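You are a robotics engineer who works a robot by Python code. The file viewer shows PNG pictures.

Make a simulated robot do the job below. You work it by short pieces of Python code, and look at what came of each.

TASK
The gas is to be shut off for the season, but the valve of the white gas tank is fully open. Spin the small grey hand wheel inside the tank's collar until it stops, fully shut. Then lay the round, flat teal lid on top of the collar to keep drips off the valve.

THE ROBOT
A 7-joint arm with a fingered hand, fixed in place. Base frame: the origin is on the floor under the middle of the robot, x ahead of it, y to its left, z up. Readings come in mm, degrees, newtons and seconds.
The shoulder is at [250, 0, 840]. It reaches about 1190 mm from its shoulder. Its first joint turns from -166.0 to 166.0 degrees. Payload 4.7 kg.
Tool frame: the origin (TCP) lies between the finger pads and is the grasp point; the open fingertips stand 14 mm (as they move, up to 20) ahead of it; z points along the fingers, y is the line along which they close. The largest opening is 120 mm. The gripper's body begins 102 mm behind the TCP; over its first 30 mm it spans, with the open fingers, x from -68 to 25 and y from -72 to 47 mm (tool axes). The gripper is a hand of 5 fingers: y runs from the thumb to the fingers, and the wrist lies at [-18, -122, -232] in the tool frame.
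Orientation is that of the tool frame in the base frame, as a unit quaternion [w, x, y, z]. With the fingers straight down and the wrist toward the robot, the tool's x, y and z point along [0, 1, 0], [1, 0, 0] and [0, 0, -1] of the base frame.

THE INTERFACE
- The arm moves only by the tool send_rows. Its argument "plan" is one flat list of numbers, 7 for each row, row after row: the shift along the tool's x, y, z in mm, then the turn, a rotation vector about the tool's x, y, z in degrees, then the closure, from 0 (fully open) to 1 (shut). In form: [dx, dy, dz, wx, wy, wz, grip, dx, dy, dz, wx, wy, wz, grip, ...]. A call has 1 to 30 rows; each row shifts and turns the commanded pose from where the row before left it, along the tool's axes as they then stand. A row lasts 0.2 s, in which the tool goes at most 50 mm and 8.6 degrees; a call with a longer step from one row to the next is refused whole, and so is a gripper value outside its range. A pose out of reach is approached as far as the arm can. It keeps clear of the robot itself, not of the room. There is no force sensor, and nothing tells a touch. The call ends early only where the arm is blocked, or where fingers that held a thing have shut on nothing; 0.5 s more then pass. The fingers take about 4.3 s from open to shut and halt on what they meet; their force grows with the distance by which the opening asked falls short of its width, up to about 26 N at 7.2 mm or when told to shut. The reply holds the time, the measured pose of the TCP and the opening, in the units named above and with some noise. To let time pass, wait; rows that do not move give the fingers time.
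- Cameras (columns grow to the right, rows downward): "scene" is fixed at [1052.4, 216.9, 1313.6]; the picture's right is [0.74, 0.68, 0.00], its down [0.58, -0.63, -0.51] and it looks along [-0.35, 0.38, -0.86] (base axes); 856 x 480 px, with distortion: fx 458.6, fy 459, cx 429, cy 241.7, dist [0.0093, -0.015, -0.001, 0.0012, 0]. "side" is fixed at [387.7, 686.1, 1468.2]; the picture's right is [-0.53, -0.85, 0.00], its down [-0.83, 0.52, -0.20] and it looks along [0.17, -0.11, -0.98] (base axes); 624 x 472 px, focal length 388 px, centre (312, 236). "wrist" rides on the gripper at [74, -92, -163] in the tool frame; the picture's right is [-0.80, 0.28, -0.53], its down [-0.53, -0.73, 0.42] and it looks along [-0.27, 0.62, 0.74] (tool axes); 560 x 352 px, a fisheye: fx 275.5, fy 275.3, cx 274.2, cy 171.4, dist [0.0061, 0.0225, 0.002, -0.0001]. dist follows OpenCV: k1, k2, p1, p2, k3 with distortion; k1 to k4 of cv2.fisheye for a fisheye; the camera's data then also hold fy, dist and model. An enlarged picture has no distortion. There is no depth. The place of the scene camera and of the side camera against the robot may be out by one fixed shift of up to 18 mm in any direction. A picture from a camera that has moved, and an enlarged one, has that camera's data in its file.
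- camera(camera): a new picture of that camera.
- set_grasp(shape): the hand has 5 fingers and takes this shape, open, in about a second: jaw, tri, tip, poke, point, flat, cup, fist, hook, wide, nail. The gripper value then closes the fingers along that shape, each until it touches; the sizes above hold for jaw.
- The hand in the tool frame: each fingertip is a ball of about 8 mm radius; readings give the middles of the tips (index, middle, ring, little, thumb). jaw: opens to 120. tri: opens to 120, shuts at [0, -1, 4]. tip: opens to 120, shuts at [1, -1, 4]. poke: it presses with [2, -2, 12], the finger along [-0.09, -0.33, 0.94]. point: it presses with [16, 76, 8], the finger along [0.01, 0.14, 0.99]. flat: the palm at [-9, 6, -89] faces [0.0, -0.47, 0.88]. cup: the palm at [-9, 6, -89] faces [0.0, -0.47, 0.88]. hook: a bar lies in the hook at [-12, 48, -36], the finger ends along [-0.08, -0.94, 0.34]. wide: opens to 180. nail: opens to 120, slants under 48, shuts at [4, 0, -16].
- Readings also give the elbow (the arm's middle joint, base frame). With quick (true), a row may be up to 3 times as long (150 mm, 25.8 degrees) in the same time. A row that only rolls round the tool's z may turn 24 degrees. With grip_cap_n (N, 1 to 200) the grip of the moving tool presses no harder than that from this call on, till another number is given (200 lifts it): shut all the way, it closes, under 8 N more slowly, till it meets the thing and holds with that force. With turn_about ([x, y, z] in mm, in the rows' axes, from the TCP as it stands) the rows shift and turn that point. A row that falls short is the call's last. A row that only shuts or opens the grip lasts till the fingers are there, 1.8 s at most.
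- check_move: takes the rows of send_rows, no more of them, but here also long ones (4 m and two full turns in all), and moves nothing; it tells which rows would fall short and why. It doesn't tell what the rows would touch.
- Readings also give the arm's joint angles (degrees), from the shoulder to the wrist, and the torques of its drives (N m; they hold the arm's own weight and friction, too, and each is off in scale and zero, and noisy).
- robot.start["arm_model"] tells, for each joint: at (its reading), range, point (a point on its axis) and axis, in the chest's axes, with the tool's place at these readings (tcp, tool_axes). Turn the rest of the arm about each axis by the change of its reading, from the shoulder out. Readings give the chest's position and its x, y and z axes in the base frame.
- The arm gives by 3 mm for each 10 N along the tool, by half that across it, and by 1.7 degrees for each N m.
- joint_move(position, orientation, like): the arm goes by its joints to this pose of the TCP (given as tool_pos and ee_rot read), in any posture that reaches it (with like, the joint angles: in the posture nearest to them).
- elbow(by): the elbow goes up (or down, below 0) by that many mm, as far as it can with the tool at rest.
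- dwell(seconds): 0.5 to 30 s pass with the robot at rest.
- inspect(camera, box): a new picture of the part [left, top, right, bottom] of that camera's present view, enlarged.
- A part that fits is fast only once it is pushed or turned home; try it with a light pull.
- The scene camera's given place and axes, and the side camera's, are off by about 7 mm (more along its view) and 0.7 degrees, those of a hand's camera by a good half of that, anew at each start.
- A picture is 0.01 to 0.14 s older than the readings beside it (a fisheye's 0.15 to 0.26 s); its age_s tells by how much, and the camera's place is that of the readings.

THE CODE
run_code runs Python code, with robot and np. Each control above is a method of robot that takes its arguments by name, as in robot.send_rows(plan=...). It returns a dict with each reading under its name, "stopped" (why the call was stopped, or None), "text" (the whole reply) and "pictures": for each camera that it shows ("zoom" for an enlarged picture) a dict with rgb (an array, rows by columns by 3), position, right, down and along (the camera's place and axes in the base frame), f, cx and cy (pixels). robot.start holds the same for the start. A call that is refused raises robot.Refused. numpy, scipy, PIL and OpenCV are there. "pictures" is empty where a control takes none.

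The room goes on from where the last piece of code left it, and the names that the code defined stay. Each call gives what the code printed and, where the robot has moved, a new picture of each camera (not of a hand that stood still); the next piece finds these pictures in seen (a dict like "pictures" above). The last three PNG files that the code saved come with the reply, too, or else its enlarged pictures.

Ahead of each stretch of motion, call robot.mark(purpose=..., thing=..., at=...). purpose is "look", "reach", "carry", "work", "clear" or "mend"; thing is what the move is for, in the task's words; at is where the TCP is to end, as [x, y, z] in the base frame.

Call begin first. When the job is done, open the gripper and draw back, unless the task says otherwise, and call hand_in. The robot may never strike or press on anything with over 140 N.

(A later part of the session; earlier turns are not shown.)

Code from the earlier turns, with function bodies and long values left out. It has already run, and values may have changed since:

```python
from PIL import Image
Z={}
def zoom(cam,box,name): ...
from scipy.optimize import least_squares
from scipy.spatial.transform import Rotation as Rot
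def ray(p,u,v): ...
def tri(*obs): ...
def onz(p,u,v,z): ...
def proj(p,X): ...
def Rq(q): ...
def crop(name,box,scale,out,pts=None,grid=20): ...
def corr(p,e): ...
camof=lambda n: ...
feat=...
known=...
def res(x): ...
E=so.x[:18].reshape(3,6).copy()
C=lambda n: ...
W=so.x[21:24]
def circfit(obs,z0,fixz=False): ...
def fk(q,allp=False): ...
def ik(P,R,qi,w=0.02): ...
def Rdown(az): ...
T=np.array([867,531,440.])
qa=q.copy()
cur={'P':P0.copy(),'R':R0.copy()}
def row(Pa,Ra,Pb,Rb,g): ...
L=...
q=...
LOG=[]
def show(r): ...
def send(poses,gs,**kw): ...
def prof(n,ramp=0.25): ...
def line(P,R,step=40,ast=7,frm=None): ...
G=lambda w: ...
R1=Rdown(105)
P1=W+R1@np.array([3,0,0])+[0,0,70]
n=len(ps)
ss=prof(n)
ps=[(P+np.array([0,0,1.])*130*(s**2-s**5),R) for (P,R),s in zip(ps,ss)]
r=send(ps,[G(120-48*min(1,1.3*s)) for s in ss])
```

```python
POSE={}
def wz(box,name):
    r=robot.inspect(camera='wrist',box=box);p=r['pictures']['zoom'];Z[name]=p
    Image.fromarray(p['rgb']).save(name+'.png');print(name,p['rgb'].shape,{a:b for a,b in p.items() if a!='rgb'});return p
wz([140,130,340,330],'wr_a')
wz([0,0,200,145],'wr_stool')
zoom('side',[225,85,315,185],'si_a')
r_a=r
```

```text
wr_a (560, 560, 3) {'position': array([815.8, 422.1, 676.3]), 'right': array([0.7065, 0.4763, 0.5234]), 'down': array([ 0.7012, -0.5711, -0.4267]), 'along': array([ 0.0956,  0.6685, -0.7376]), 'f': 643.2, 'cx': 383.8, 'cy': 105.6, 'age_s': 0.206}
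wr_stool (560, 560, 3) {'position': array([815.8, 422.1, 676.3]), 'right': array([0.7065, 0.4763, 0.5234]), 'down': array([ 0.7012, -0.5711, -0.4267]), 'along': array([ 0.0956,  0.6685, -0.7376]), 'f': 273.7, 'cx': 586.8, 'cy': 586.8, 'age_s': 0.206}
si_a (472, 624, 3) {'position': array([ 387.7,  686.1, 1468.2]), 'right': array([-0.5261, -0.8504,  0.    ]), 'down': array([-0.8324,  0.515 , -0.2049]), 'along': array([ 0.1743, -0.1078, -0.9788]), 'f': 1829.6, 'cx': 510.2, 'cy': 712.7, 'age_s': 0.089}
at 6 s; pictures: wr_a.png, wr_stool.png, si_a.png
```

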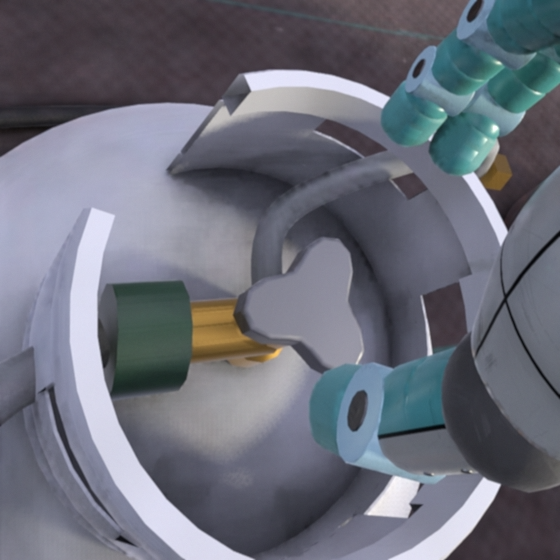

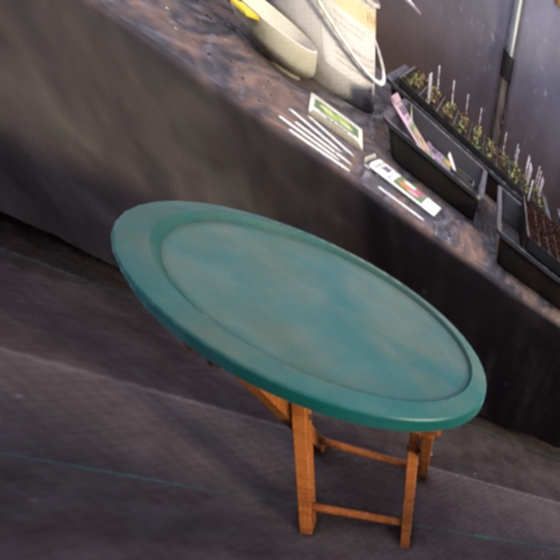

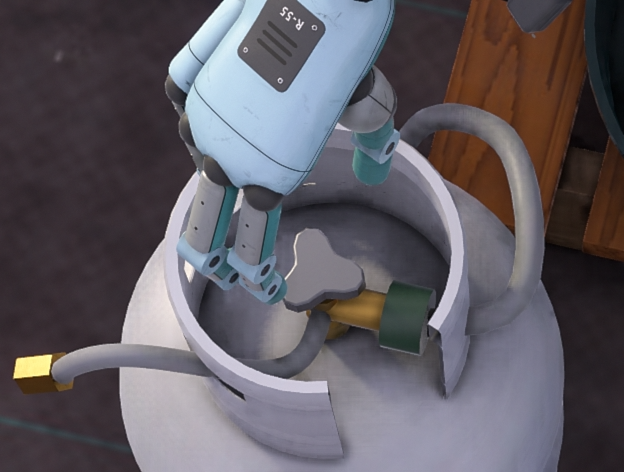

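```python
def tipsw(r): return np.array(r['fingertips'])@Rq(r['ee_rot']).T+np.array(r['tool_pos'])
def CE(n,E):
    p=Z[n];e=E[camof(n)].copy()
    if camof(n)==2:
        M=np.stack([p['right'],p['down'],p['along']],1);e=np.r_[M@e[:3],M@e[3:]]
    return corr(p,e)
ta=tipsw(r_a)
feat['wheel'].append(('wr_a',311,304))
feat['e1i'].append(('wr_a',251,88));feat['e1o'].append(('wr_a',243,73))
feat['e2i'].append(('wr_a',114,215));feat['e2o'].append(('wr_a',91,208));feat['e1b'].append(('wr_a',167,171))
feat['foot1']=[('sc_stool',279,436),('wr_stool',306,534)]
feat['foot2']=[('sc_stool',554,424),('wr_stool',405,547)]
known+=[('wr_a',ta[0],407,122),('wr_a',ta[1],455,150),('wr_a',ta[4],338,407),('si_a',ta[4],371,167)]
circ={'lid':[('sc_lid',[(425,48),(330,75),(281,130),(271,180),(300,238),(360,269),(420,274),(500,256),(560,205),(576,150),(550,95),(490,57)]),
('si_lid',[(307,55),(220,77),(155,145),(134,235),(160,328),(225,392),(307,414),(400,389),(460,322),(481,235),(455,142),(390,77)]),
('wr_lid',[(300,113),(200,140),(145,200),(134,255),(165,330),(240,386),(340,405),(440,384),(500,330),(516,270),(480,190),(400,131)]),
('wr_stool',[(150,240),(186,211),(280,238),(400,297),(473,375),(420,401),(330,380),(250,344),(185,297)])]}
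circ0={'lid':[346,742,370,160]}
def bundle():
    global E,W,XF,XC
    names=list(feat);cn=list(circ);nf=len(names)
    def res(x):
        E=x[:18].reshape(3,6).copy();sh=x[18:21];X=x[21:21+3*nf].reshape(-1,3);Y=x[21+3*nf:].reshape(-1,4);r=[]
        pr=list(E[:2,:3].ravel()/6)+list(E[:2,3:].ravel()/0.5)+list(E[2,:3]/3)+list(E[2,3:]/0.3)+list(sh/8)
        E[:2,:3]+=sh;cc={}
        def c(n):
            if n not in cc:cc[n]=CE(n,E)
            return cc[n]
        for i,k in enumerate(names):
            for n,u,v in feat[k]:
                d=np.linalg.norm(X[i]-Z[n]['position']);s=np.hypot(1.0,0.7*Z[n]['f']/d)
                if camof(n)==2:s=np.hypot(s,0.0012*Z[n]['f'])
                r+=list((proj(c(n),X[i])[0]-[u,v])/s)
        for n,P,u,v in known:
            d=np.linalg.norm(P-Z[n]['position'])
            r+=list((proj(c(n),P)[0]-[u,v])/Z[n]['f']*d/2)
        for i,k in enumerate(cn):
            for n,pts in circ[k]:
                for u,v in pts:
                    P=onz(c(n),u,v,Y[i,2]);r.append((np.hypot(*(P[:2]-Y[i,:2]))-Y[i,3])/3)
        return np.array(r+pr)
    x0=np.concatenate([np.zeros(21)]+[tri(*[(Z[n],u,v) for n,u,v in feat[k]])[0] for k in names]+[circ0[k] for k in cn])
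    so=least_squares(res,x0,loss='soft_l1',f_scale=2);print('cost',so.cost)
    E=so.x[:18].reshape(3,6).copy();E[:2,:3]+=so.x[18:21];print(E.round(2))
    sd=np.sqrt(np.diag(np.linalg.inv(so.jac.T@so.jac)))
    XF={k:so.x[21+3*i:24+3*i] for i,k in enumerate(names)};XC={k:so.x[21+3*nf+4*i:25+3*nf+4*i] for i,k in enumerate(cn)}
    for i,k in enumerate(names):print(k,XF[k].round(1),sd[21+3*i:24+3*i].round(1))
    print({k:v.round(1) for k,v in XC.items()});W=XF['wheel']
C=lambda n:CE(n,E)
bundle()
for u,v in [(322,237),(340,238),(351,254),(353,270),(349,300),(360,329),(363,350),(301,339),(269,338),(251,330),(243,312),(246,292),(259,280),(283,274),(303,249)]:
    d=onz(C('wr_a'),u,v,W[2])-W;print('(%.1f,%d)'%(np.hypot(*d[:2]),np.degrees(np.arctan2(d[1],d[0]))),end=' ')
print(proj(C('wr_a'),ta))
print('hose',tri((C('wr_a'),275,222),(C('si_tank'),280,297)))
crop('wr_a',(200,60,520,480),2.5,'c.png',list(proj(C('wr_a'),ta))+list(proj(C('wr_a'),W)))
```

```text
cost 55.018595372520565
[[ 0.66 -9.45 -6.16  0.27  0.8  -0.18]
 [-4.51  2.34 -0.93 -0.04 -0.5   0.41]
 [-4.51  1.01  5.82  0.27 -0.01  0.  ]]
wheel [870.5 532.4 440.8] [1.1 1.1 2.5]
e1i [796.3 566.7 466. ] [1.  1.1 2.2]
e1o [789.8 569.8 465.1] [1.  1.1 2.2]
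e2i [796.6 497.6 465.6] [1.  1.  2.3]
e2o [790.2 494.5 465.2] [1.  1.  2.3]
e1b [789.8 570.3 358.7] [1.  1.1 2.7]
foot1 [396.2 581.4  21.5] [11.3  5.3 20.3]
foot2 [537.6 676.4  79.7] [21.4 19.3 48.9]
{'lid': array([347.6, 742.9, 376. , 159.5])}
(27.2,118) (30.2,102) (27.6,87) (23.6,75) (16.5,46) (22.5,15) (27.2,1) (13.7,-71) (21.5,-105) (26.3,-118) (27.8,-133) (26.8,-148) (23.0,-161) (16.1,177) (21.3,138) [[403.2617619  125.1568309 ]
 [451.94833135 153.35732815]
 [658.41615041 266.90637099]
 [729.82990041 291.26339104]
 [347.11001215 401.05514955]]
hose (array([842.5, 565.6, 405.2]), [0.6, 0.6])
at 6 s; pictures: c.png
```

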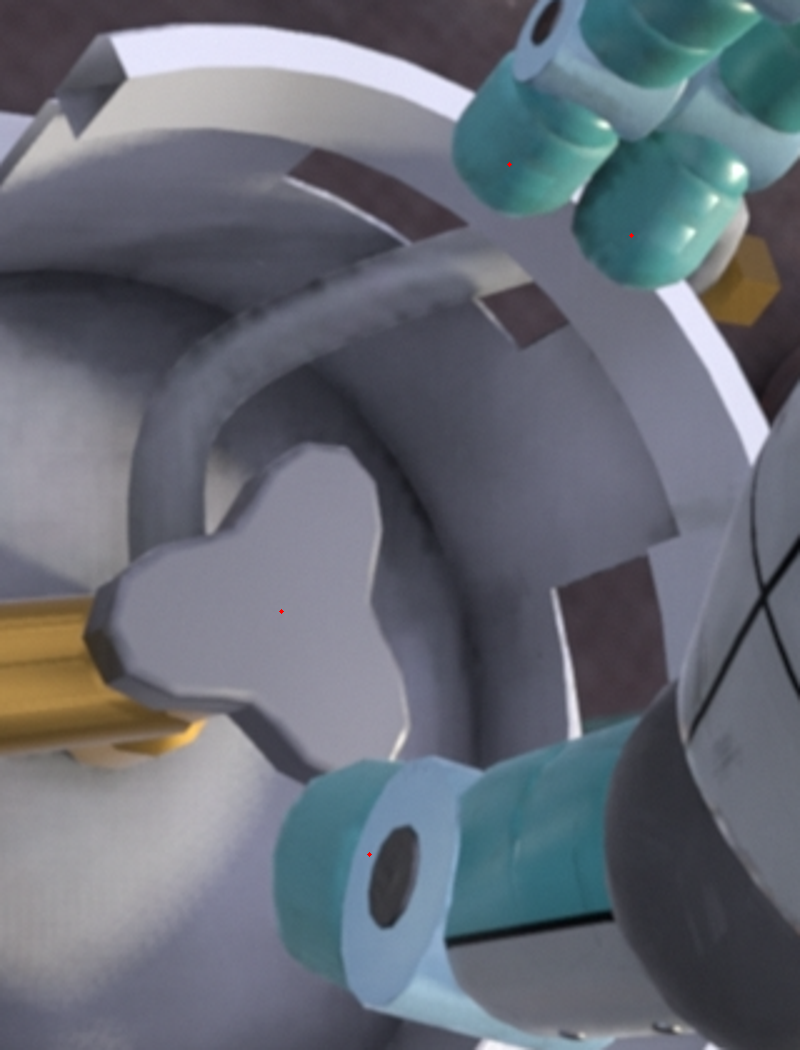

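```python
for n,pts in circ['lid']:
    o=[]
    for u,v in pts:
        P=onz(C(n),u,v,XC['lid'][2]);d=P[:2]-XC['lid'][:2];o.append('%d:%.1f'%(np.degrees(np.arctan2(d[1],d[0])),np.hypot(*d)-XC['lid'][3]))
    print(n,' '.join(o))
lidobs=circ.pop('lid');f1=feat.pop('foot1');f2=feat.pop('foot2')
bundle()
for u,v in [(322,237),(340,238),(351,254),(353,270),(349,300),(360,329),(363,350),(301,339),(269,338),(251,330),(243,312),(246,292),(259,280),(283,274),(303,249)]:
    d=onz(C('wr_a'),u,v,W[2])-W;print('(%.1f,%d)'%(np.hypot(*d[:2]),np.degrees(np.arctan2(d[1],d[0]))),end=' ')
print(proj(C('wr_a'),ta),proj(Z['wr_a'],ta))
for z in (350,360,370,380):
    print(z,[circfit([(C(n),p)],z,True) for n,p in lidobs])
```

```text
sc_lid 135:-0.1 175:1.6 -150:-1.5 -124:-0.0 -93:2.2 -66:1.1 -44:-1.1 -15:1.2 16:1.2 43:1.3 75:-1.9 108:-1.1
si_lid -31:-0.1 0:2.1 30:1.8 60:-0.1 91:-0.8 121:-0.5 148:0.3 179:2.7 -151:1.8 -123:0.7 -91:-0.8 -60:-0.5
wr_lid 53:3.3 86:3.4 113:1.4 131:0.9 156:-0.2 -179:-0.7 -153:-2.5 -122:-0.3 -91:1.1 -63:1.9 -22:-3.2 18:1.6
wr_stool -121:3.1 -152:6.5 177:-21.8 115:-31.0 44:0.4 -9:-4.5 -44:-7.2 -69:-2.9 -92:-0.1
cost 13.013573396951035
[[-2.64 -5.03 -1.1  -0.07  0.53 -0.14]
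 [-2.23  3.12  0.23 -0.07 -0.3   0.47]
 [-3.91 -0.33  4.3   0.07 -0.18 -0.03]]
wheel [870.3 533.  438.8] [1.2 1.2 2.7]
e1i [795.6 567.4 464.7] [1.1 1.2 2.4]
e1o [789.1 570.5 463.8] [1.  1.1 2.4]
e2i [795.9 498.  464. ] [1.1 1.1 2.5]
e2o [789.5 494.9 463.6] [1.1 1.1 2.5]
e1b [789.3 570.7 356.3] [1.1 1.2 2.9]
{}
(27.4,117) (30.5,101) (28.0,86) (24.0,74) (17.0,45) (23.3,15) (28.1,1) (14.0,-69) (21.7,-103) (26.4,-117) (27.8,-132) (26.7,-147) (22.9,-160) (15.8,176) (21.3,137) [[403.22484329 126.74023576]
 [451.62466695 154.67542895]
 [654.7679612  269.15738908]
 [725.40850203 293.4108148 ]
 [346.90174694 400.77178707]] [[389.68013213 124.62939711]
 [437.49163137 152.04062108]
 [627.96606464 261.92875318]
 [695.94574118 285.23890075]
 [331.44061433 391.36220356]]
350 [(array([330.4, 754.4, 350. , 163.4]), np.float64(2.5)), (array([344.7, 744.3, 350. , 164.1]), np.float64(2.0)), (array([360.6, 750.8, 237.7, 169.4]), np.float64(4.4)), (array([308.7, 758.8, 350.2, 163.6]), np.float64(16.3))]
360 [(array([337.9, 748.7, 360. , 161.7]), np.float64(2.5)), (array([ 345.1,  743.8, -538.6,  162.6]), np.float64(2.0)), (array([355.3, 748.7, 356.6, 165.9]), np.float64(4.3)), (array([324.4, 748.3, 386.9, 158.5]), np.float64(15.7))]
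370 [(array([345.3, 743.1, 328.1, 160. ]), np.float64(2.5)), (array([345.5, 743.3, 369.6, 161.2]), np.float64(2.0)), (array([ 350. ,  746.7, -533.2,  162.4]), np.float64(4.2)), (array([  340.1,   737.9, -2228.5,   153.4]), np.float64(15.2))]
380 [(array([352.8, 737.5, 380. , 158.3]), np.float64(2.4)), (array([345.8, 742.8, 379.1, 159.7]), np.float64(2.0)), (array([344.7, 744.6, 379.9, 158.9]), np.float64(4.1)), (array([  355.8,   727.4, -2228.5,   148.4]), np.float64(14.7))]
at 6 s; pictures: none, as the robot has not moved
```

```python
feat['wheel'][-1]=('wr_a',314,303)
bundle()
def gp(az,off=5,dz=0): 
    R=Rdown(az);return (W+R@np.array([0,off,0])+[0,0,dz],R)
P,R=gp(105,4.5)
robot.mark(purpose='reach',thing='grey hand wheel',at=[float(x) for x in P])
r=send(line(P,R,step=16),G(72));r_b=r
wz([170,110,370,330],'wr_b')
zoom('side',[235,100,305,175],'si_b')
```

```text
cost 13.34663582603946
[[-2.94 -4.59 -1.33 -0.07  0.52 -0.11]
 [-2.71  3.31  0.25 -0.09 -0.34  0.48]
 [-4.01 -0.26  4.46  0.11 -0.16  0.03]]
wheel [870.2 533.2 439.9] [1.2 1.2 2.7]
e1i [795.6 567.4 465.3] [1.1 1.2 2.4]
e1o [789.  570.4 464.4] [1.  1.1 2.4]
e2i [795.9 498.  464.6] [1.1 1.1 2.5]
e2o [789.5 494.9 464.3] [1.1 1.1 2.5]
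e1b [789.2 570.7 357.1] [1.1 1.2 3. ]
{}
t 7.3 stop None pos [867.6, 536.2, 439.3] az 104.8 z [-0.002  0.002 -1.   ] w 72.8
 tips [[10.3, 43.6, 4.9], [-10.6, 45.1, 4.9], [-30.1, -8.9, -66.1], [-43.9, -9.7, -73.5], [-0.3, -44.4, 4.7]]
 q [-32.4, 51.2, 51.3, 24.5, -132.7, -51.4, 77.4] tau [-1.02, -45.79, -25.09, -13.7, 1.39, 0.32, 0.32]
wr_b (560, 560, 3) {'position': array([821. , 429.6, 603.7]), 'right': array([0.7055, 0.4769, 0.5243]), 'down': array([ 0.702 , -0.5724, -0.4239]), 'along': array([ 0.098 ,  0.6671, -0.7386]), 'f': 609.5, 'cx': 291.8, 'cy': 144.8, 'age_s': 0.188}
si_b (472, 624, 3) {'position': array([ 387.7,  686.1, 1468.2]), 'right': array([-0.5261, -0.8504,  0.    ]), 'down': array([-0.8324,  0.515 , -0.2049]), 'along': array([ 0.1743, -0.1078, -0.9788]), 'f': 2439.5, 'cx': 576.3, 'cy': 855.9, 'age_s': 0.104}
at 7 s; pictures: scene, wrist, side, wr_b.png, si_b.png
```

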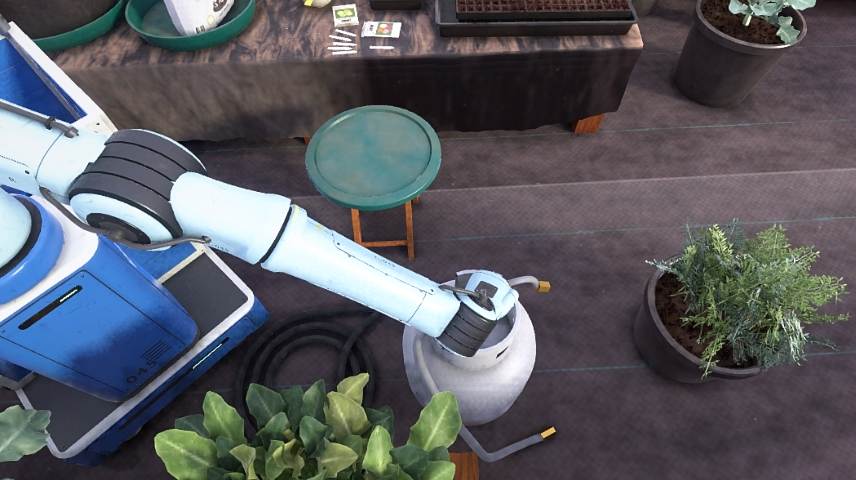

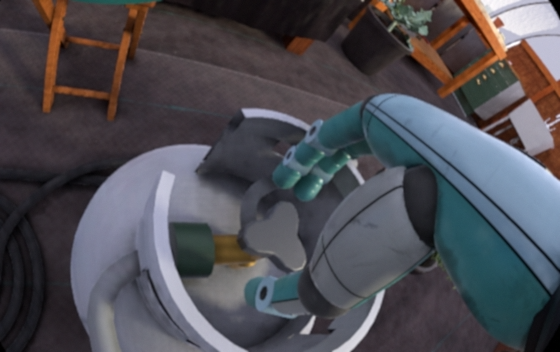

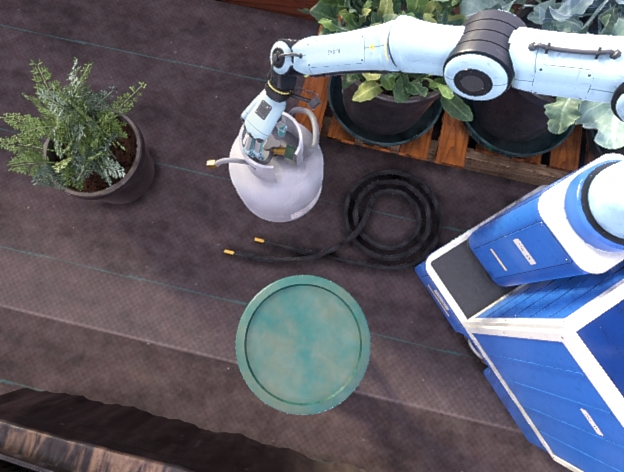

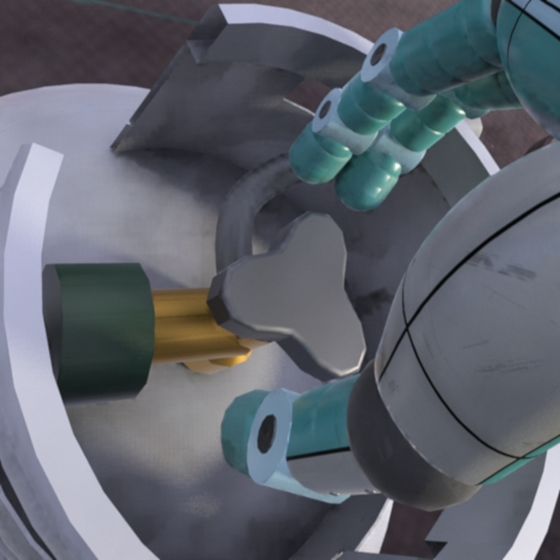

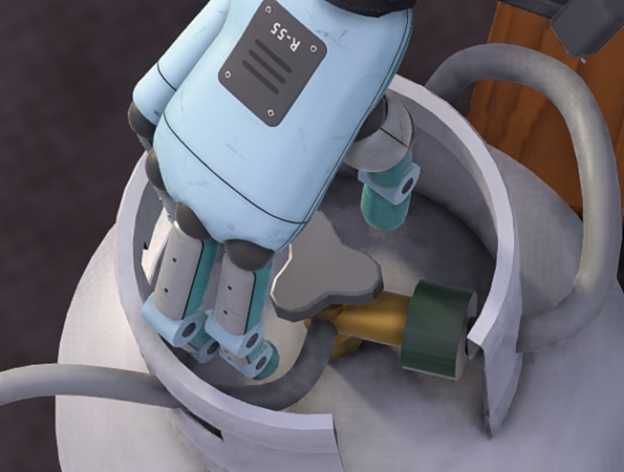

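```python
tb=tipsw(r_b)
feat['wheel'].append(('wr_b',306,290))
for k,uv in dict(e1i=(224,23),e1o=(218,4),e2i=(63,155),e2o=(33,143),e1b=(111,148)).items():feat[k].append(('wr_b',*uv))
known=[k for k in known if not (k[0]=='wr_a' and k[2]==338)]
known+=[('si_b',tb[4],384,212),('si_b',tb[0],261,359)]
bundle()
print('wheel in tool',Rq(r_b['ee_rot']).T@(W-r_b['tool_pos']))
def outline(ang,c=None,dz=0,R=28.3):
    c=W if c is None else c
    th=np.radians(np.arange(0,360,15));rr=R*(0.76+0.24*np.cos(3*th));a=th+np.radians(ang)
    return c+np.stack([rr*np.cos(a),rr*np.sin(a),0*a+dz],1)
crop('wr_b',(160,110,460,500),2.2,'c.png',list(proj(C('wr_b'),tb))+list(proj(C('wr_b'),outline(105))))
crop('si_b',(180,150,480,420),2.5,'d.png',list(proj(C('si_b'),tb))+list(proj(C('si_b'),outline(105))))
print(cur['P'])
```

```text
cost 14.532941185608376
[[-3.1  -4.66 -2.74 -0.1   0.6  -0.16]
 [-2.64  3.94 -0.83 -0.16 -0.34  0.41]
 [-5.97  0.03  4.51  0.09  0.02  0.12]]
wheel [869.6 532.1 440.5] [1.1 1.  2. ]
e1i [795.  566.2 465.1] [1.  1.  1.9]
e1o [788.7 569.4 464.6] [0.9 1.  1.9]
e2i [795.3 497.  465. ] [1. 1. 2.]
e2o [788.9 494.  464.7] [1. 1. 2.]
e1b [788.5 569.7 357.8] [1.  1.  2.3]
{}
wheel in tool [-0.8915818  -4.51101796 -1.21965865]
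[869.04793049 537.5244755  439.90012425]
at 7 s; pictures: c.png, d.png
```

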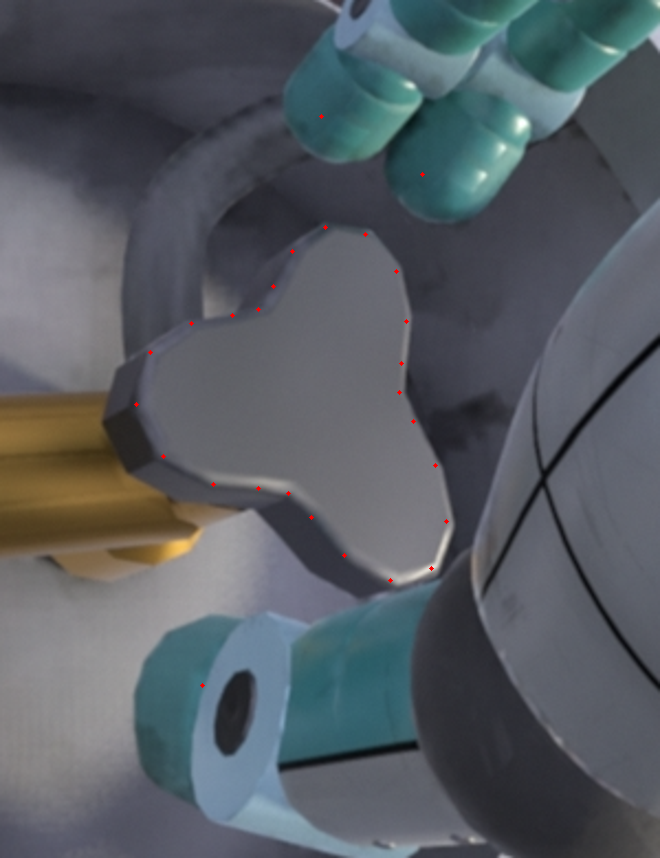

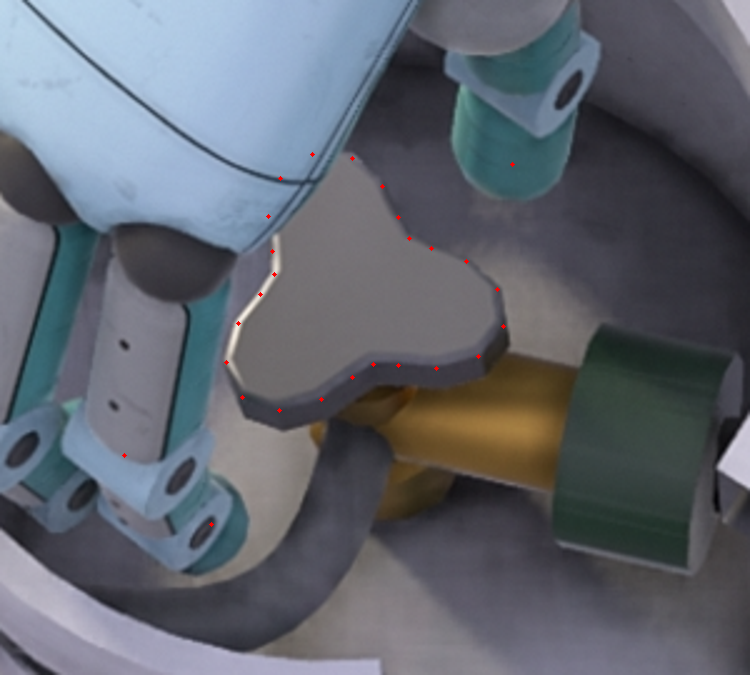

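```python
robot.mark(purpose='work',thing='grey hand wheel',at=[float(x) for x in cur['P']])
r=send([(cur['P'],cur['R'])],G(28))
wz([170,110,370,330],'wr_c')
zoom('side',[235,100,305,175],'si_c')
```

```text
t 9.2 stop None pos [867.7, 536.5, 437.9] az 104.7 z [-0.002 -0.    -1.   ] w 33.3
 tips [[10.5, 27.3, 5.3], [-10.8, 24.0, 3.9], [-28.7, -7.7, -74.5], [-42.4, -7.9, -80.9], [0.5, -29.2, 4.5]]
 q [-32.3, 51.2, 51.3, 24.5, -132.6, -51.2, 77.4] tau [-2.48, -46.56, -25.69, -11.78, 1.65, -0.67, 0.41]
wr_c (560, 560, 3) {'position': array([820.8, 429.1, 602.7]), 'right': array([0.7065, 0.4746, 0.525 ]), 'down': array([ 0.7005, -0.5737, -0.4244]), 'along': array([ 0.0999,  0.6676, -0.7378]), 'f': 609.5, 'cx': 291.8, 'cy': 144.8, 'age_s': 0.193}
si_c (472, 624, 3) {'position': array([ 387.7,  686.1, 1468.2]), 'right': array([-0.5261, -0.8504,  0.    ]), 'down': array([-0.8324,  0.515 , -0.2049]), 'along': array([ 0.1743, -0.1078, -0.9788]), 'f': 2439.5, 'cx': 576.3, 'cy': 855.9, 'age_s': 0.075}
at 9 s; pictures: scene, wrist, side, wr_c.png, si_c.png
```

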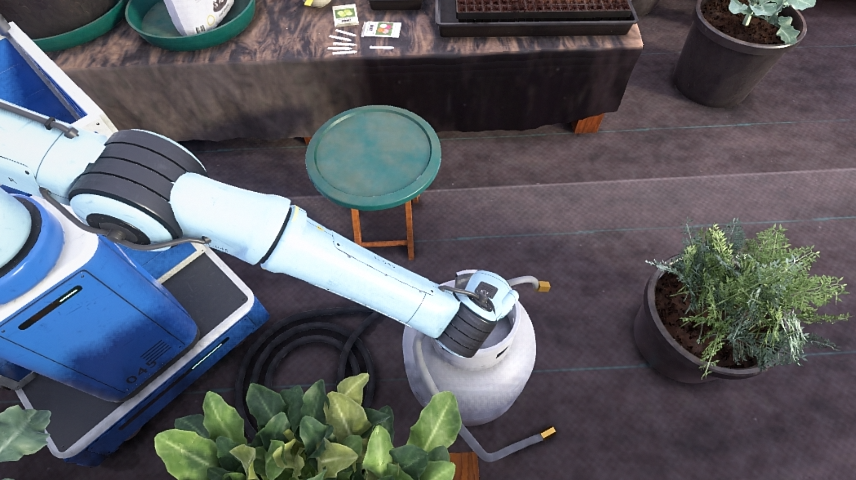

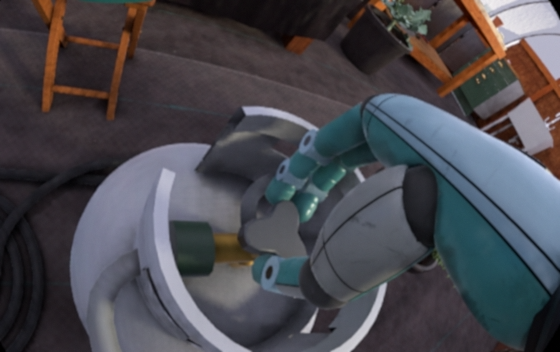

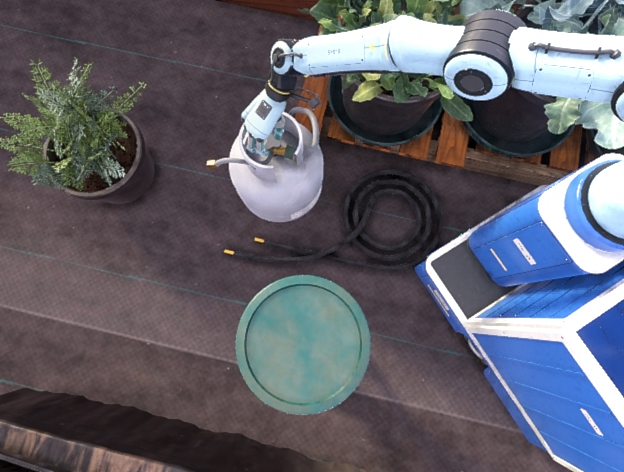

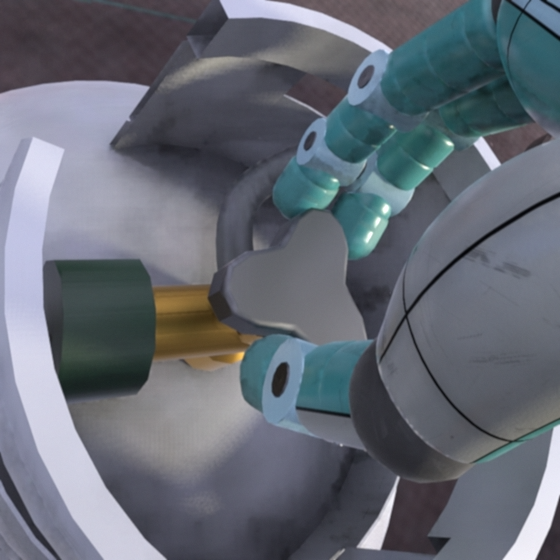

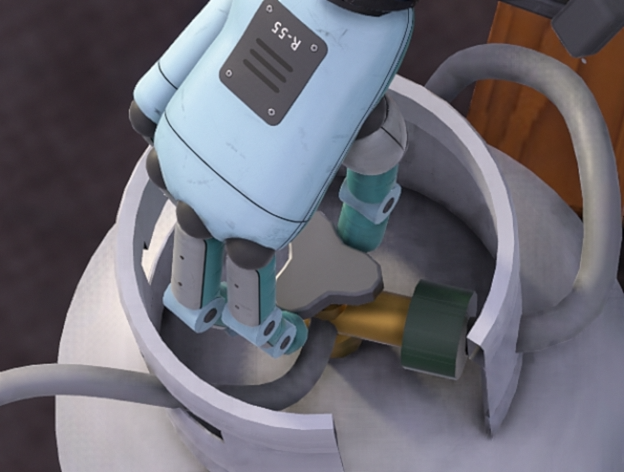

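```python
OFF=np.array([0.5,5.3,0]);WC=cur['P']-cur['R']@OFF;cur['az']=105
def turn(az,g=None,off=None,dz=None,st=8.4,**kw):
    a0=cur['az'];n=1;g=cur['g'] if g is None else g
    o0=cur['R'].T@(cur['P']-WC);o1=o0.copy() if off is None else np.array(off,float)
    while np.diff(np.r_[0,prof(n,.1)]).max()*abs(az-a0)>st:n+=1
    ps=[]
    for s in prof(n,.1):
        R=Rdown(a0+(az-a0)*s);ps.append((WC+R@(o0+(o1-o0)*s),R))
    r=send(ps,g,**kw);cur['az']=az;return r
def wheelc(r):return (np.array(r['tool_pos'])-Rq(r['ee_rot'])@OFF).round(1)
r=turn(30);print(wheelc(r))
wz([170,110,370,330],'wr_d')
```

```text
t 11.9 stop None pos [871.9, 534.2, 438.4] az 30.2 z [-0.007 -0.005 -1.   ] w 33.0
 tips [[10.5, 26.2, 4.5], [-10.2, 23.3, 3.4], [-29.8, -4.6, -77.8], [-43.6, -6.1, -84.0], [-1.2, -29.4, 4.0]]
 q [-41.0, 46.3, 33.5, 66.7, -111.8, 6.9, 120.6] tau [-3.12, -45.88, -27.94, -12.73, 0.12, 1.33, 0.64]
[867.6 531.1 438.4]
wr_d (560, 560, 3) {'position': array([758.1, 551.6, 603.5]), 'right': array([ 0.6485, -0.551 ,  0.5252]), 'down': array([-0.3674, -0.8308, -0.4179]), 'along': array([ 0.6667,  0.0781, -0.7413]), 'f': 609.5, 'cx': 291.8, 'cy': 144.8, 'age_s': 0.2}
at 12 s; pictures: scene, wrist, side, wr_d.png
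```

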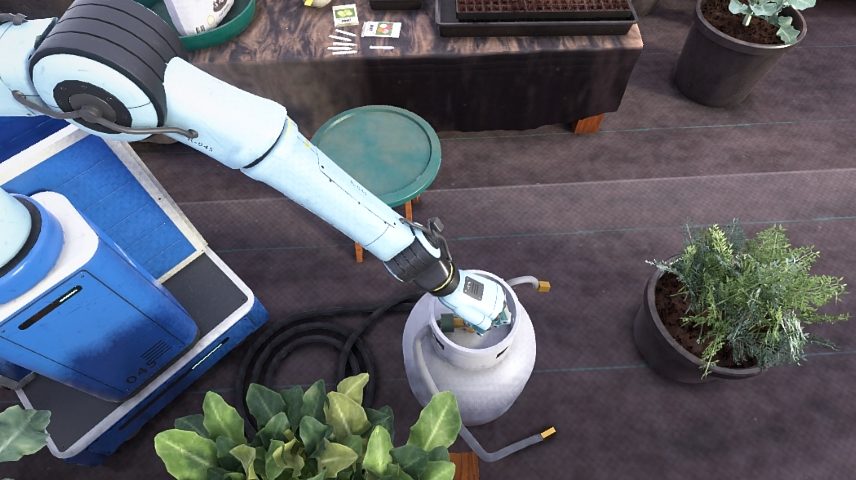

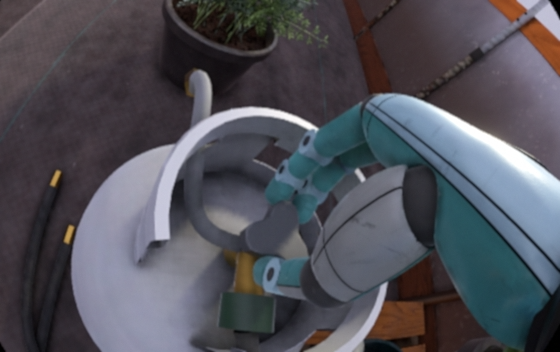

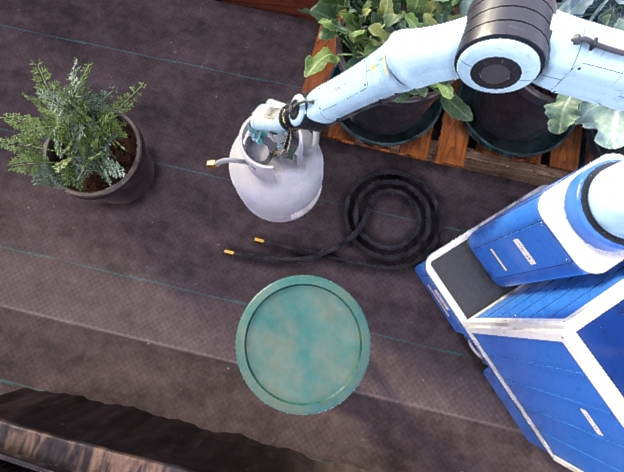

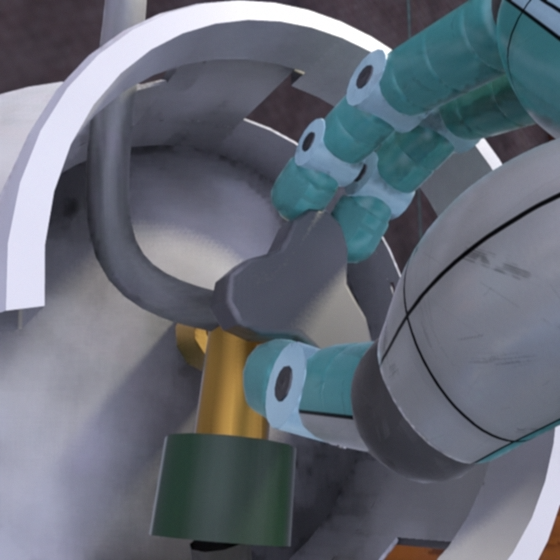

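```python
def ok(r,az):
    R=Rq(r['ee_rot']);a=np.degrees(np.arctan2(R[1,1],R[0,1]));t=np.array(r['fingertips'])
    return r['stopped'] is None and abs((a-az+180)%360-180)<1.3 and abs(r['gripper_width']-33)<2.5 and abs(t[4,0])<3.5 and r['joint torques'][6]<1.0
print(robot.check_move(plan=[0,0,0,0,0,120,cur['g'],0,0,0,0,0,10,cur['g']])['text'])
for az in (-30,-90):
    r=turn(az);print(wheelc(r))
    wz([170,110,370,330],'wr_e%d'%az)
    if not ok(r,az):print('resist');break
```

```text
every row is in reach
fingertips at the last pose, as now bent (base frame): [[880.0, 507.0, 435.0], [859.0, 514.0, 436.0], [845.0, 545.0, 518.0], [832.0, 548.0, 524.0], [878.0, 564.0, 436.0]]
t 14.1 stop None pos [871.9, 528.2, 439.2] az -29.8 z [-0.005  0.004 -1.   ] w 33.0
 tips [[10.5, 26.2, 4.5], [-11.2, 22.4, 3.5], [-29.8, -4.6, -77.8], [-43.6, -6.1, -84.0], [0.1, -30.4, 4.1]]
 q [-48.5, 62.9, 9.7, 68.8, -55.4, 45.4, 120.9] tau [-0.85, -49.44, -27.45, -13.39, -1.22, 0.66, 0.58]
[867.1 530.4 439.2]
wr_e-30 (560, 560, 3) {'position': array([828.5, 638.6, 602.4]), 'right': array([-0.1549, -0.8379,  0.5234]), 'down': array([-0.9017, -0.0965, -0.4215]), 'along': array([ 0.4037, -0.5372, -0.7406]), 'f': 609.5, 'cx': 291.8, 'cy': 144.8, 'age_s': 0.205}
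t 16.3 stop None pos [867.9, 528.7, 439.1] az -89.7 z [-0.002 -0.006 -1.   ] w 33.0
 tips [[9.4, 26.9, 4.4], [-11.0, 22.6, 4.4], [-29.8, -4.6, -77.8], [-43.6, -6.1, -84.0], [0.4, -30.0, 2.3]]
 q [-47.4, 84.5, -1.9, 37.7, -24.4, 89.0, 143.9] tau [2.42, -52.07, -26.29, -13.19, -1.65, 1.09, 0.74]
[867.4 534.  439.1]
wr_e-90 (560, 560, 3) {'position': array([941. , 621.3, 602.2]), 'right': array([-0.8007, -0.282 ,  0.5285]), 'down': array([-0.5379,  0.727 , -0.4268]), 'along': array([-0.2639, -0.626 , -0.7338]), 'f': 609.5, 'cx': 291.8, 'cy': 144.8, 'age_s': 0.194}
at 16 s; pictures: scene, wrist, side, wr_e-30.png, wr_e-90.png
```

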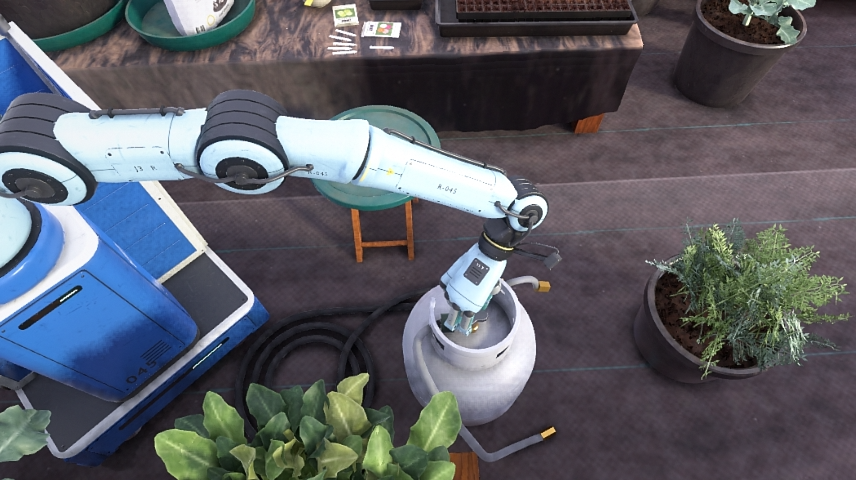

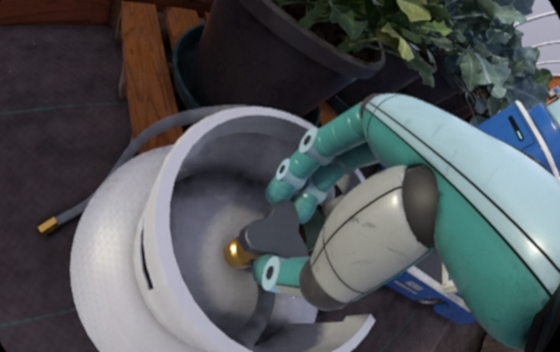

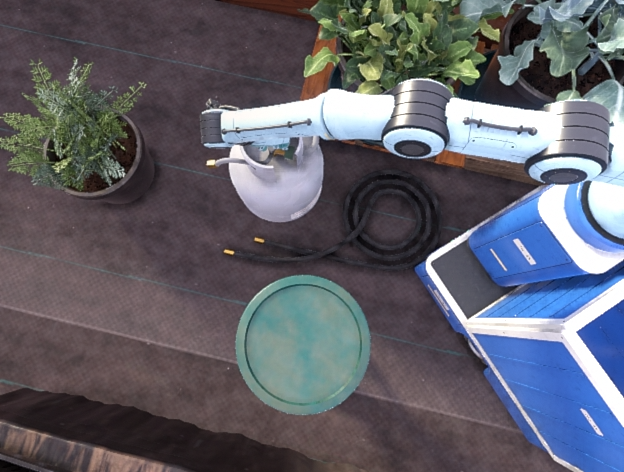

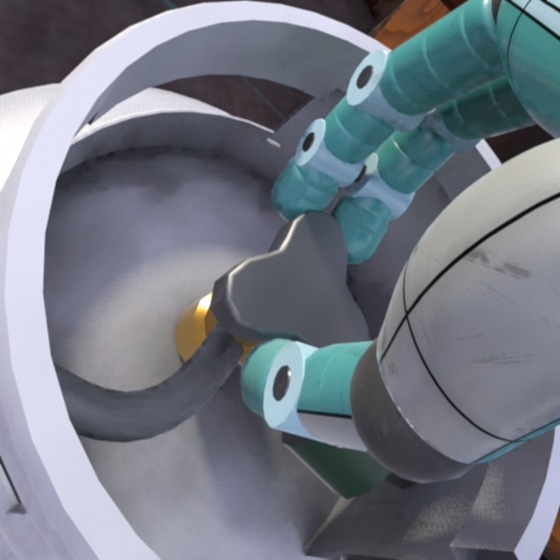

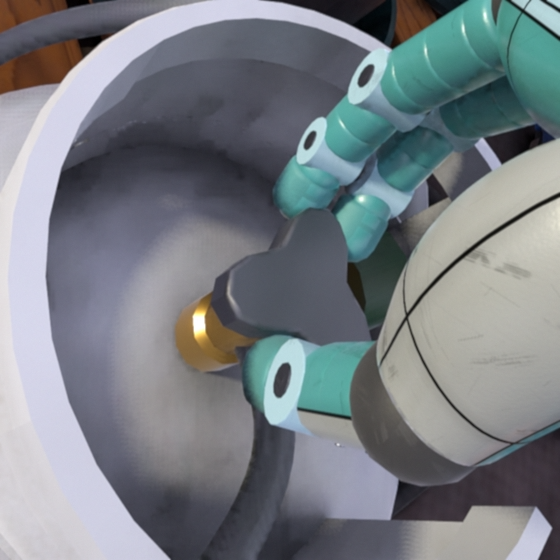

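```python
def roll(az,g,st=14):
    a0=cur['az'];n=1
    while np.diff(np.r_[0,prof(n,.15)]).max()*abs(az-a0)>st:n+=1
    pl=[]
    for d in np.diff(np.r_[0,prof(n,.15)]):pl+=[0,0,0,0,0,float(-(az-a0)*d),float(g)]
    o=cur['R'].T@(cur['P']-WC)
    r=robot.send_rows(plan=pl,turn_about=[float(-o[0]),float(-o[1]),0.])
    R=Rdown(az);cur.update(P=WC+R@o,R=R,az=az,g=g);LOG.append(r);show(r)
    if r['stopped']:print(r['text'])
    return r
ck=robot.check_move(plan=[0,0,0,0,0,-120,G(78)]*2)['text'];print(ck)
assert 'every row is in reach' in ck
robot.mark(purpose='reach',thing='grey hand wheel',at=[float(x) for x in WC+Rdown(150)@OFF])
r=send([(cur['P'],cur['R'])],G(78))
wz([170,110,370,330],'wr_f0')
assert r['gripper_width']>74
r=roll(150,G(78));print(wheelc(r))
wz([170,110,370,330],'wr_f')
```

```text
every row is in reach
fingertips at the last pose, as now bent (base frame): [[842.0, 531.0, 435.0], [855.0, 547.0, 436.0], [889.0, 550.0, 518.0], [897.0, 562.0, 524.0], [896.0, 511.0, 437.0]]
t 18.1 stop None pos [870.1, 527.0, 439.0] az -89.9 z [ 0.    -0.006 -1.   ] w 79.3
 tips [[10.6, 47.5, 4.6], [-9.4, 47.3, 4.5], [-30.0, -7.9, -66.6], [-42.9, -10.6, -74.6], [0.2, -49.5, 3.6]]
 q [-47.2, 84.8, -2.0, 37.3, -24.3, 89.2, 143.9] tau [-1.34, -51.79, -26.18, -11.84, -0.82, 1.65, 0.44]
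wr_f0 (560, 560, 3) {'position': array([943.2, 620.5, 603.5]), 'right': array([-0.8036, -0.2775,  0.5264]), 'down': array([-0.5327,  0.7301, -0.4282]), 'along': array([-0.2655, -0.6245, -0.7345]), 'f': 609.5, 'cx': 291.8, 'cy': 144.8, 'age_s': 0.216}
t 22.7 stop None pos [863.8, 533.5, 439.6] az 150.0 z [ 0.001 -0.002 -1.   ] w 79.4
 tips [[10.6, 47.5, 4.6], [-9.4, 47.3, 4.5], [-29.7, -7.5, -66.1], [-42.6, -10.0, -72.7], [0.2, -49.5, 3.6]]
 q [-33.8, 75.1, 24.4, 16.0, -147.2, -83.9, 54.4] tau [-1.67, -50.68, -26.3, -12.8, 1.48, -0.34, 0.36]
[868.6 531.3 439.6]
wr_f (560, 560, 3) {'position': array([906.2, 425.8, 601.7]), 'right': array([0.1584, 0.8356, 0.5261]), 'down': array([ 0.9015,  0.095 , -0.4223]), 'along': array([-0.4029,  0.5412, -0.7382]), 'f': 609.5, 'cx': 291.8, 'cy': 144.8, 'age_s': 0.205}
at 23 s; pictures: scene, wrist, side, wr_f0.png, wr_f.png
```

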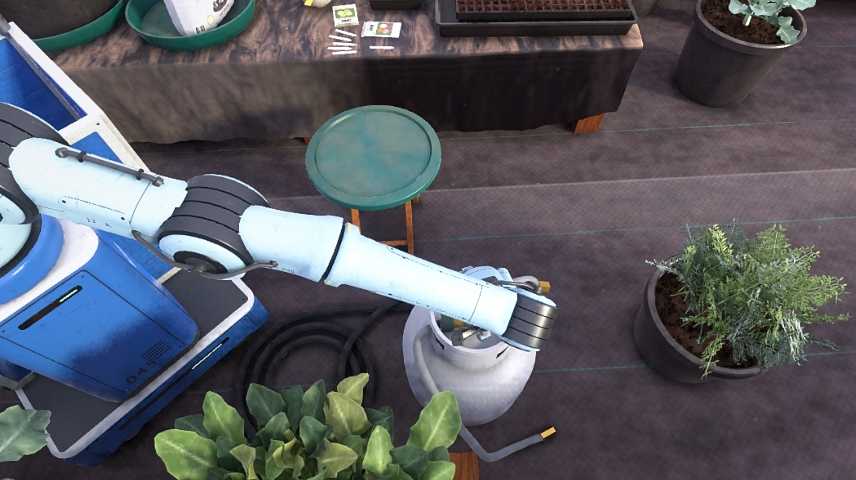

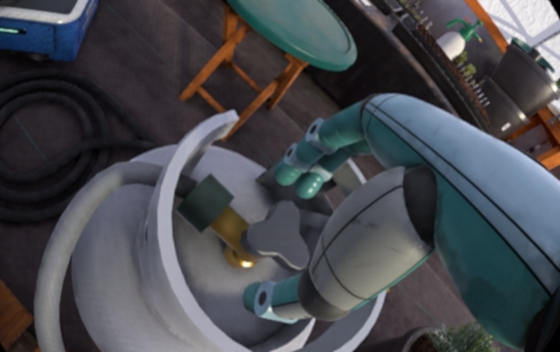

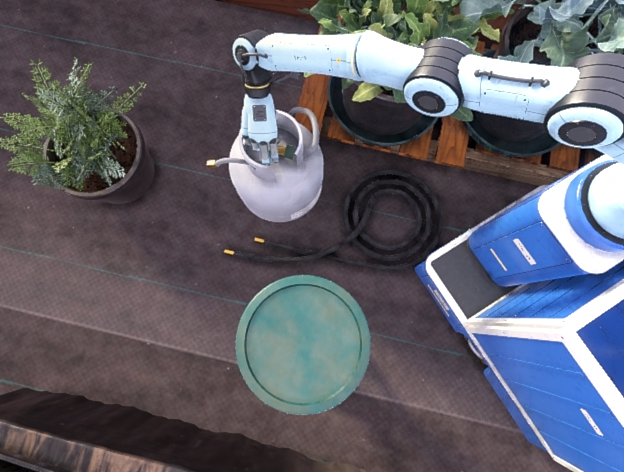

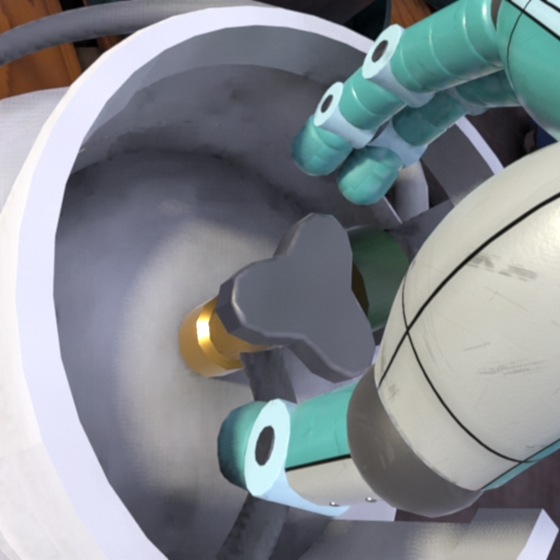

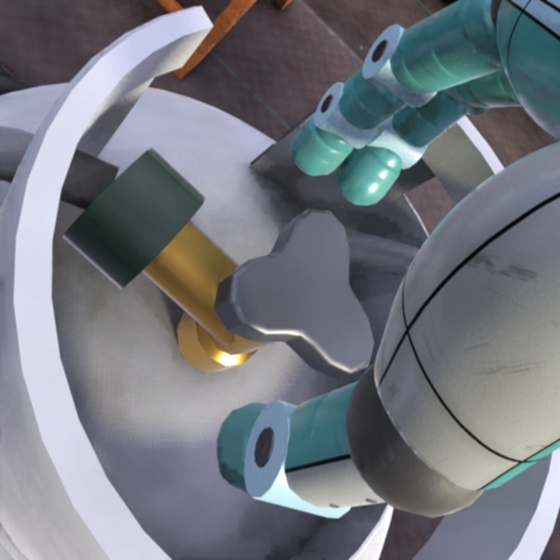

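```python
wz([165,0,375,150],'wr_stool2')
robot.mark(purpose='work',thing='grey hand wheel',at=[float(x) for x in WC+Rdown(-90)@OFF])
r=send([(cur['P'],cur['R'])],G(28))
for az in (110,70,30,-10,-50,-90):
    r=turn(az)
    if not ok(r,az):print('resist');break
wz([170,110,370,330],'wr_g')
```

```text
wr_stool2 (560, 560, 3) {'position': array([906.2, 425.8, 601.7]), 'right': array([0.1584, 0.8356, 0.5261]), 'down': array([ 0.9015,  0.095 , -0.4223]), 'along': array([-0.4029,  0.5412, -0.7382]), 'f': 607.7, 'cx': 292.2, 'cy': 533.2, 'age_s': 0.205}
t 24.6 stop None pos [864.9, 534.3, 439.1] az 149.9 z [ 0.001 -0.002 -1.   ] w 35.9
 tips [[11.1, 26.7, 5.1], [-11.9, 24.4, 3.4], [-29.4, -8.0, -73.8], [-43.5, -9.1, -81.5], [-0.6, -29.1, 2.9]]
 q [-33.8, 75.3, 24.2, 15.9, -147.2, -83.9, 54.6] tau [-1.83, -51.2, -25.67, -12.29, 1.24, -0.97, 0.43]
t 26.2 stop None pos [866.7, 535.3, 437.2] az 110.3 z [-0.008 -0.003 -1.   ] w 34.7
 tips [[12.7, 27.7, 4.3], [-10.4, 23.3, 3.8], [-29.7, -5.1, -77.7], [-44.3, -6.6, -84.2], [-1.2, -28.9, 2.5]]
 q [-32.2, 54.6, 44.5, 28.5, -133.7, -54.5, 73.6] tau [-2.99, -48.46, -26.22, -11.74, 1.89, -0.14, 0.56]
t 27.8 stop None pos [870.6, 534.9, 440.1] az 70.1 z [-0.    -0.002 -1.   ] w 34.8
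 tips [[11.0, 26.7, 4.7], [-10.4, 23.3, 3.8], [-29.7, -5.1, -77.7], [-44.3, -6.6, -84.2], [0.2, -28.7, 3.1]]
 q [-34.8, 40.6, 56.0, 39.7, -119.7, -23.5, 92.4] tau [-3.89, -46.21, -26.96, -12.99, 1.43, -0.13, 0.57]
t 29.4 stop None pos [872.1, 533.2, 438.7] az 30.1 z [ 0.  0. -1.] w 34.5
 tips [[11.0, 26.7, 4.7], [-10.4, 23.3, 3.8], [-29.7, -5.1, -77.7], [-44.3, -6.6, -84.2], [-1.1, -29.9, 3.1]]
 q [-41.0, 44.7, 37.3, 63.9, -109.0, 6.9, 117.9] tau [-3.12, -45.95, -26.5, -13.13, 0.17, 1.36, 0.54]
t 30.9 stop None pos [871.8, 531.1, 439.0] az -10.0 z [-0.006 -0.002 -1.   ] w 34.5
 tips [[11.0, 26.7, 4.7], [-10.4, 23.3, 3.8], [-29.7, -5.1, -77.7], [-44.3, -6.6, -84.2], [-1.1, -29.9, 3.1]]
 q [-46.9, 55.7, 19.1, 70.0, -68.6, 32.6, 115.8] tau [-1.26, -47.51, -26.55, -11.86, -0.69, 1.14, 0.54]
t 32.6 stop None pos [870.0, 528.4, 437.4] az -50.0 z [ 0.001 -0.004 -1.   ] w 34.5
 tips [[11.0, 26.7, 4.7], [-10.4, 23.3, 3.8], [-29.7, -5.1, -77.7], [-44.3, -6.6, -84.2], [-1.1, -29.9, 3.1]]
 q [-49.2, 66.3, 12.0, 56.5, -43.3, 60.4, 126.3] tau [0.17, -50.03, -27.24, -12.71, -1.31, 1.46, 0.72]
t 34.3 stop None pos [867.8, 526.3, 439.0] az -89.8 z [-0.002 -0.006 -1.   ] w 34.5
 tips [[11.2, 26.4, 4.4], [-10.4, 23.3, 3.8], [-29.7, -5.1, -77.7], [-44.3, -6.6, -84.2], [2.0, -30.1, 2.8]]
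 q [-47.3, 83.1, 1.8, 34.8, -24.2, 89.5, 143.7] tau [1.46, -53.75, -27.08, -12.9, -1.45, 1.87, 0.65]
wr_g (560, 560, 3) {'position': array([941.9, 620.7, 600.9]), 'right': array([-0.8012, -0.2794,  0.5292]), 'down': array([-0.5359,  0.7284, -0.4268]), 'along': array([-0.2662, -0.6255, -0.7334]), 'f': 609.5, 'cx': 291.8, 'cy': 144.8, 'age_s': 0.208}
at 34 s; pictures: scene, wrist, side, wr_stool2.png, wr_g.png
```

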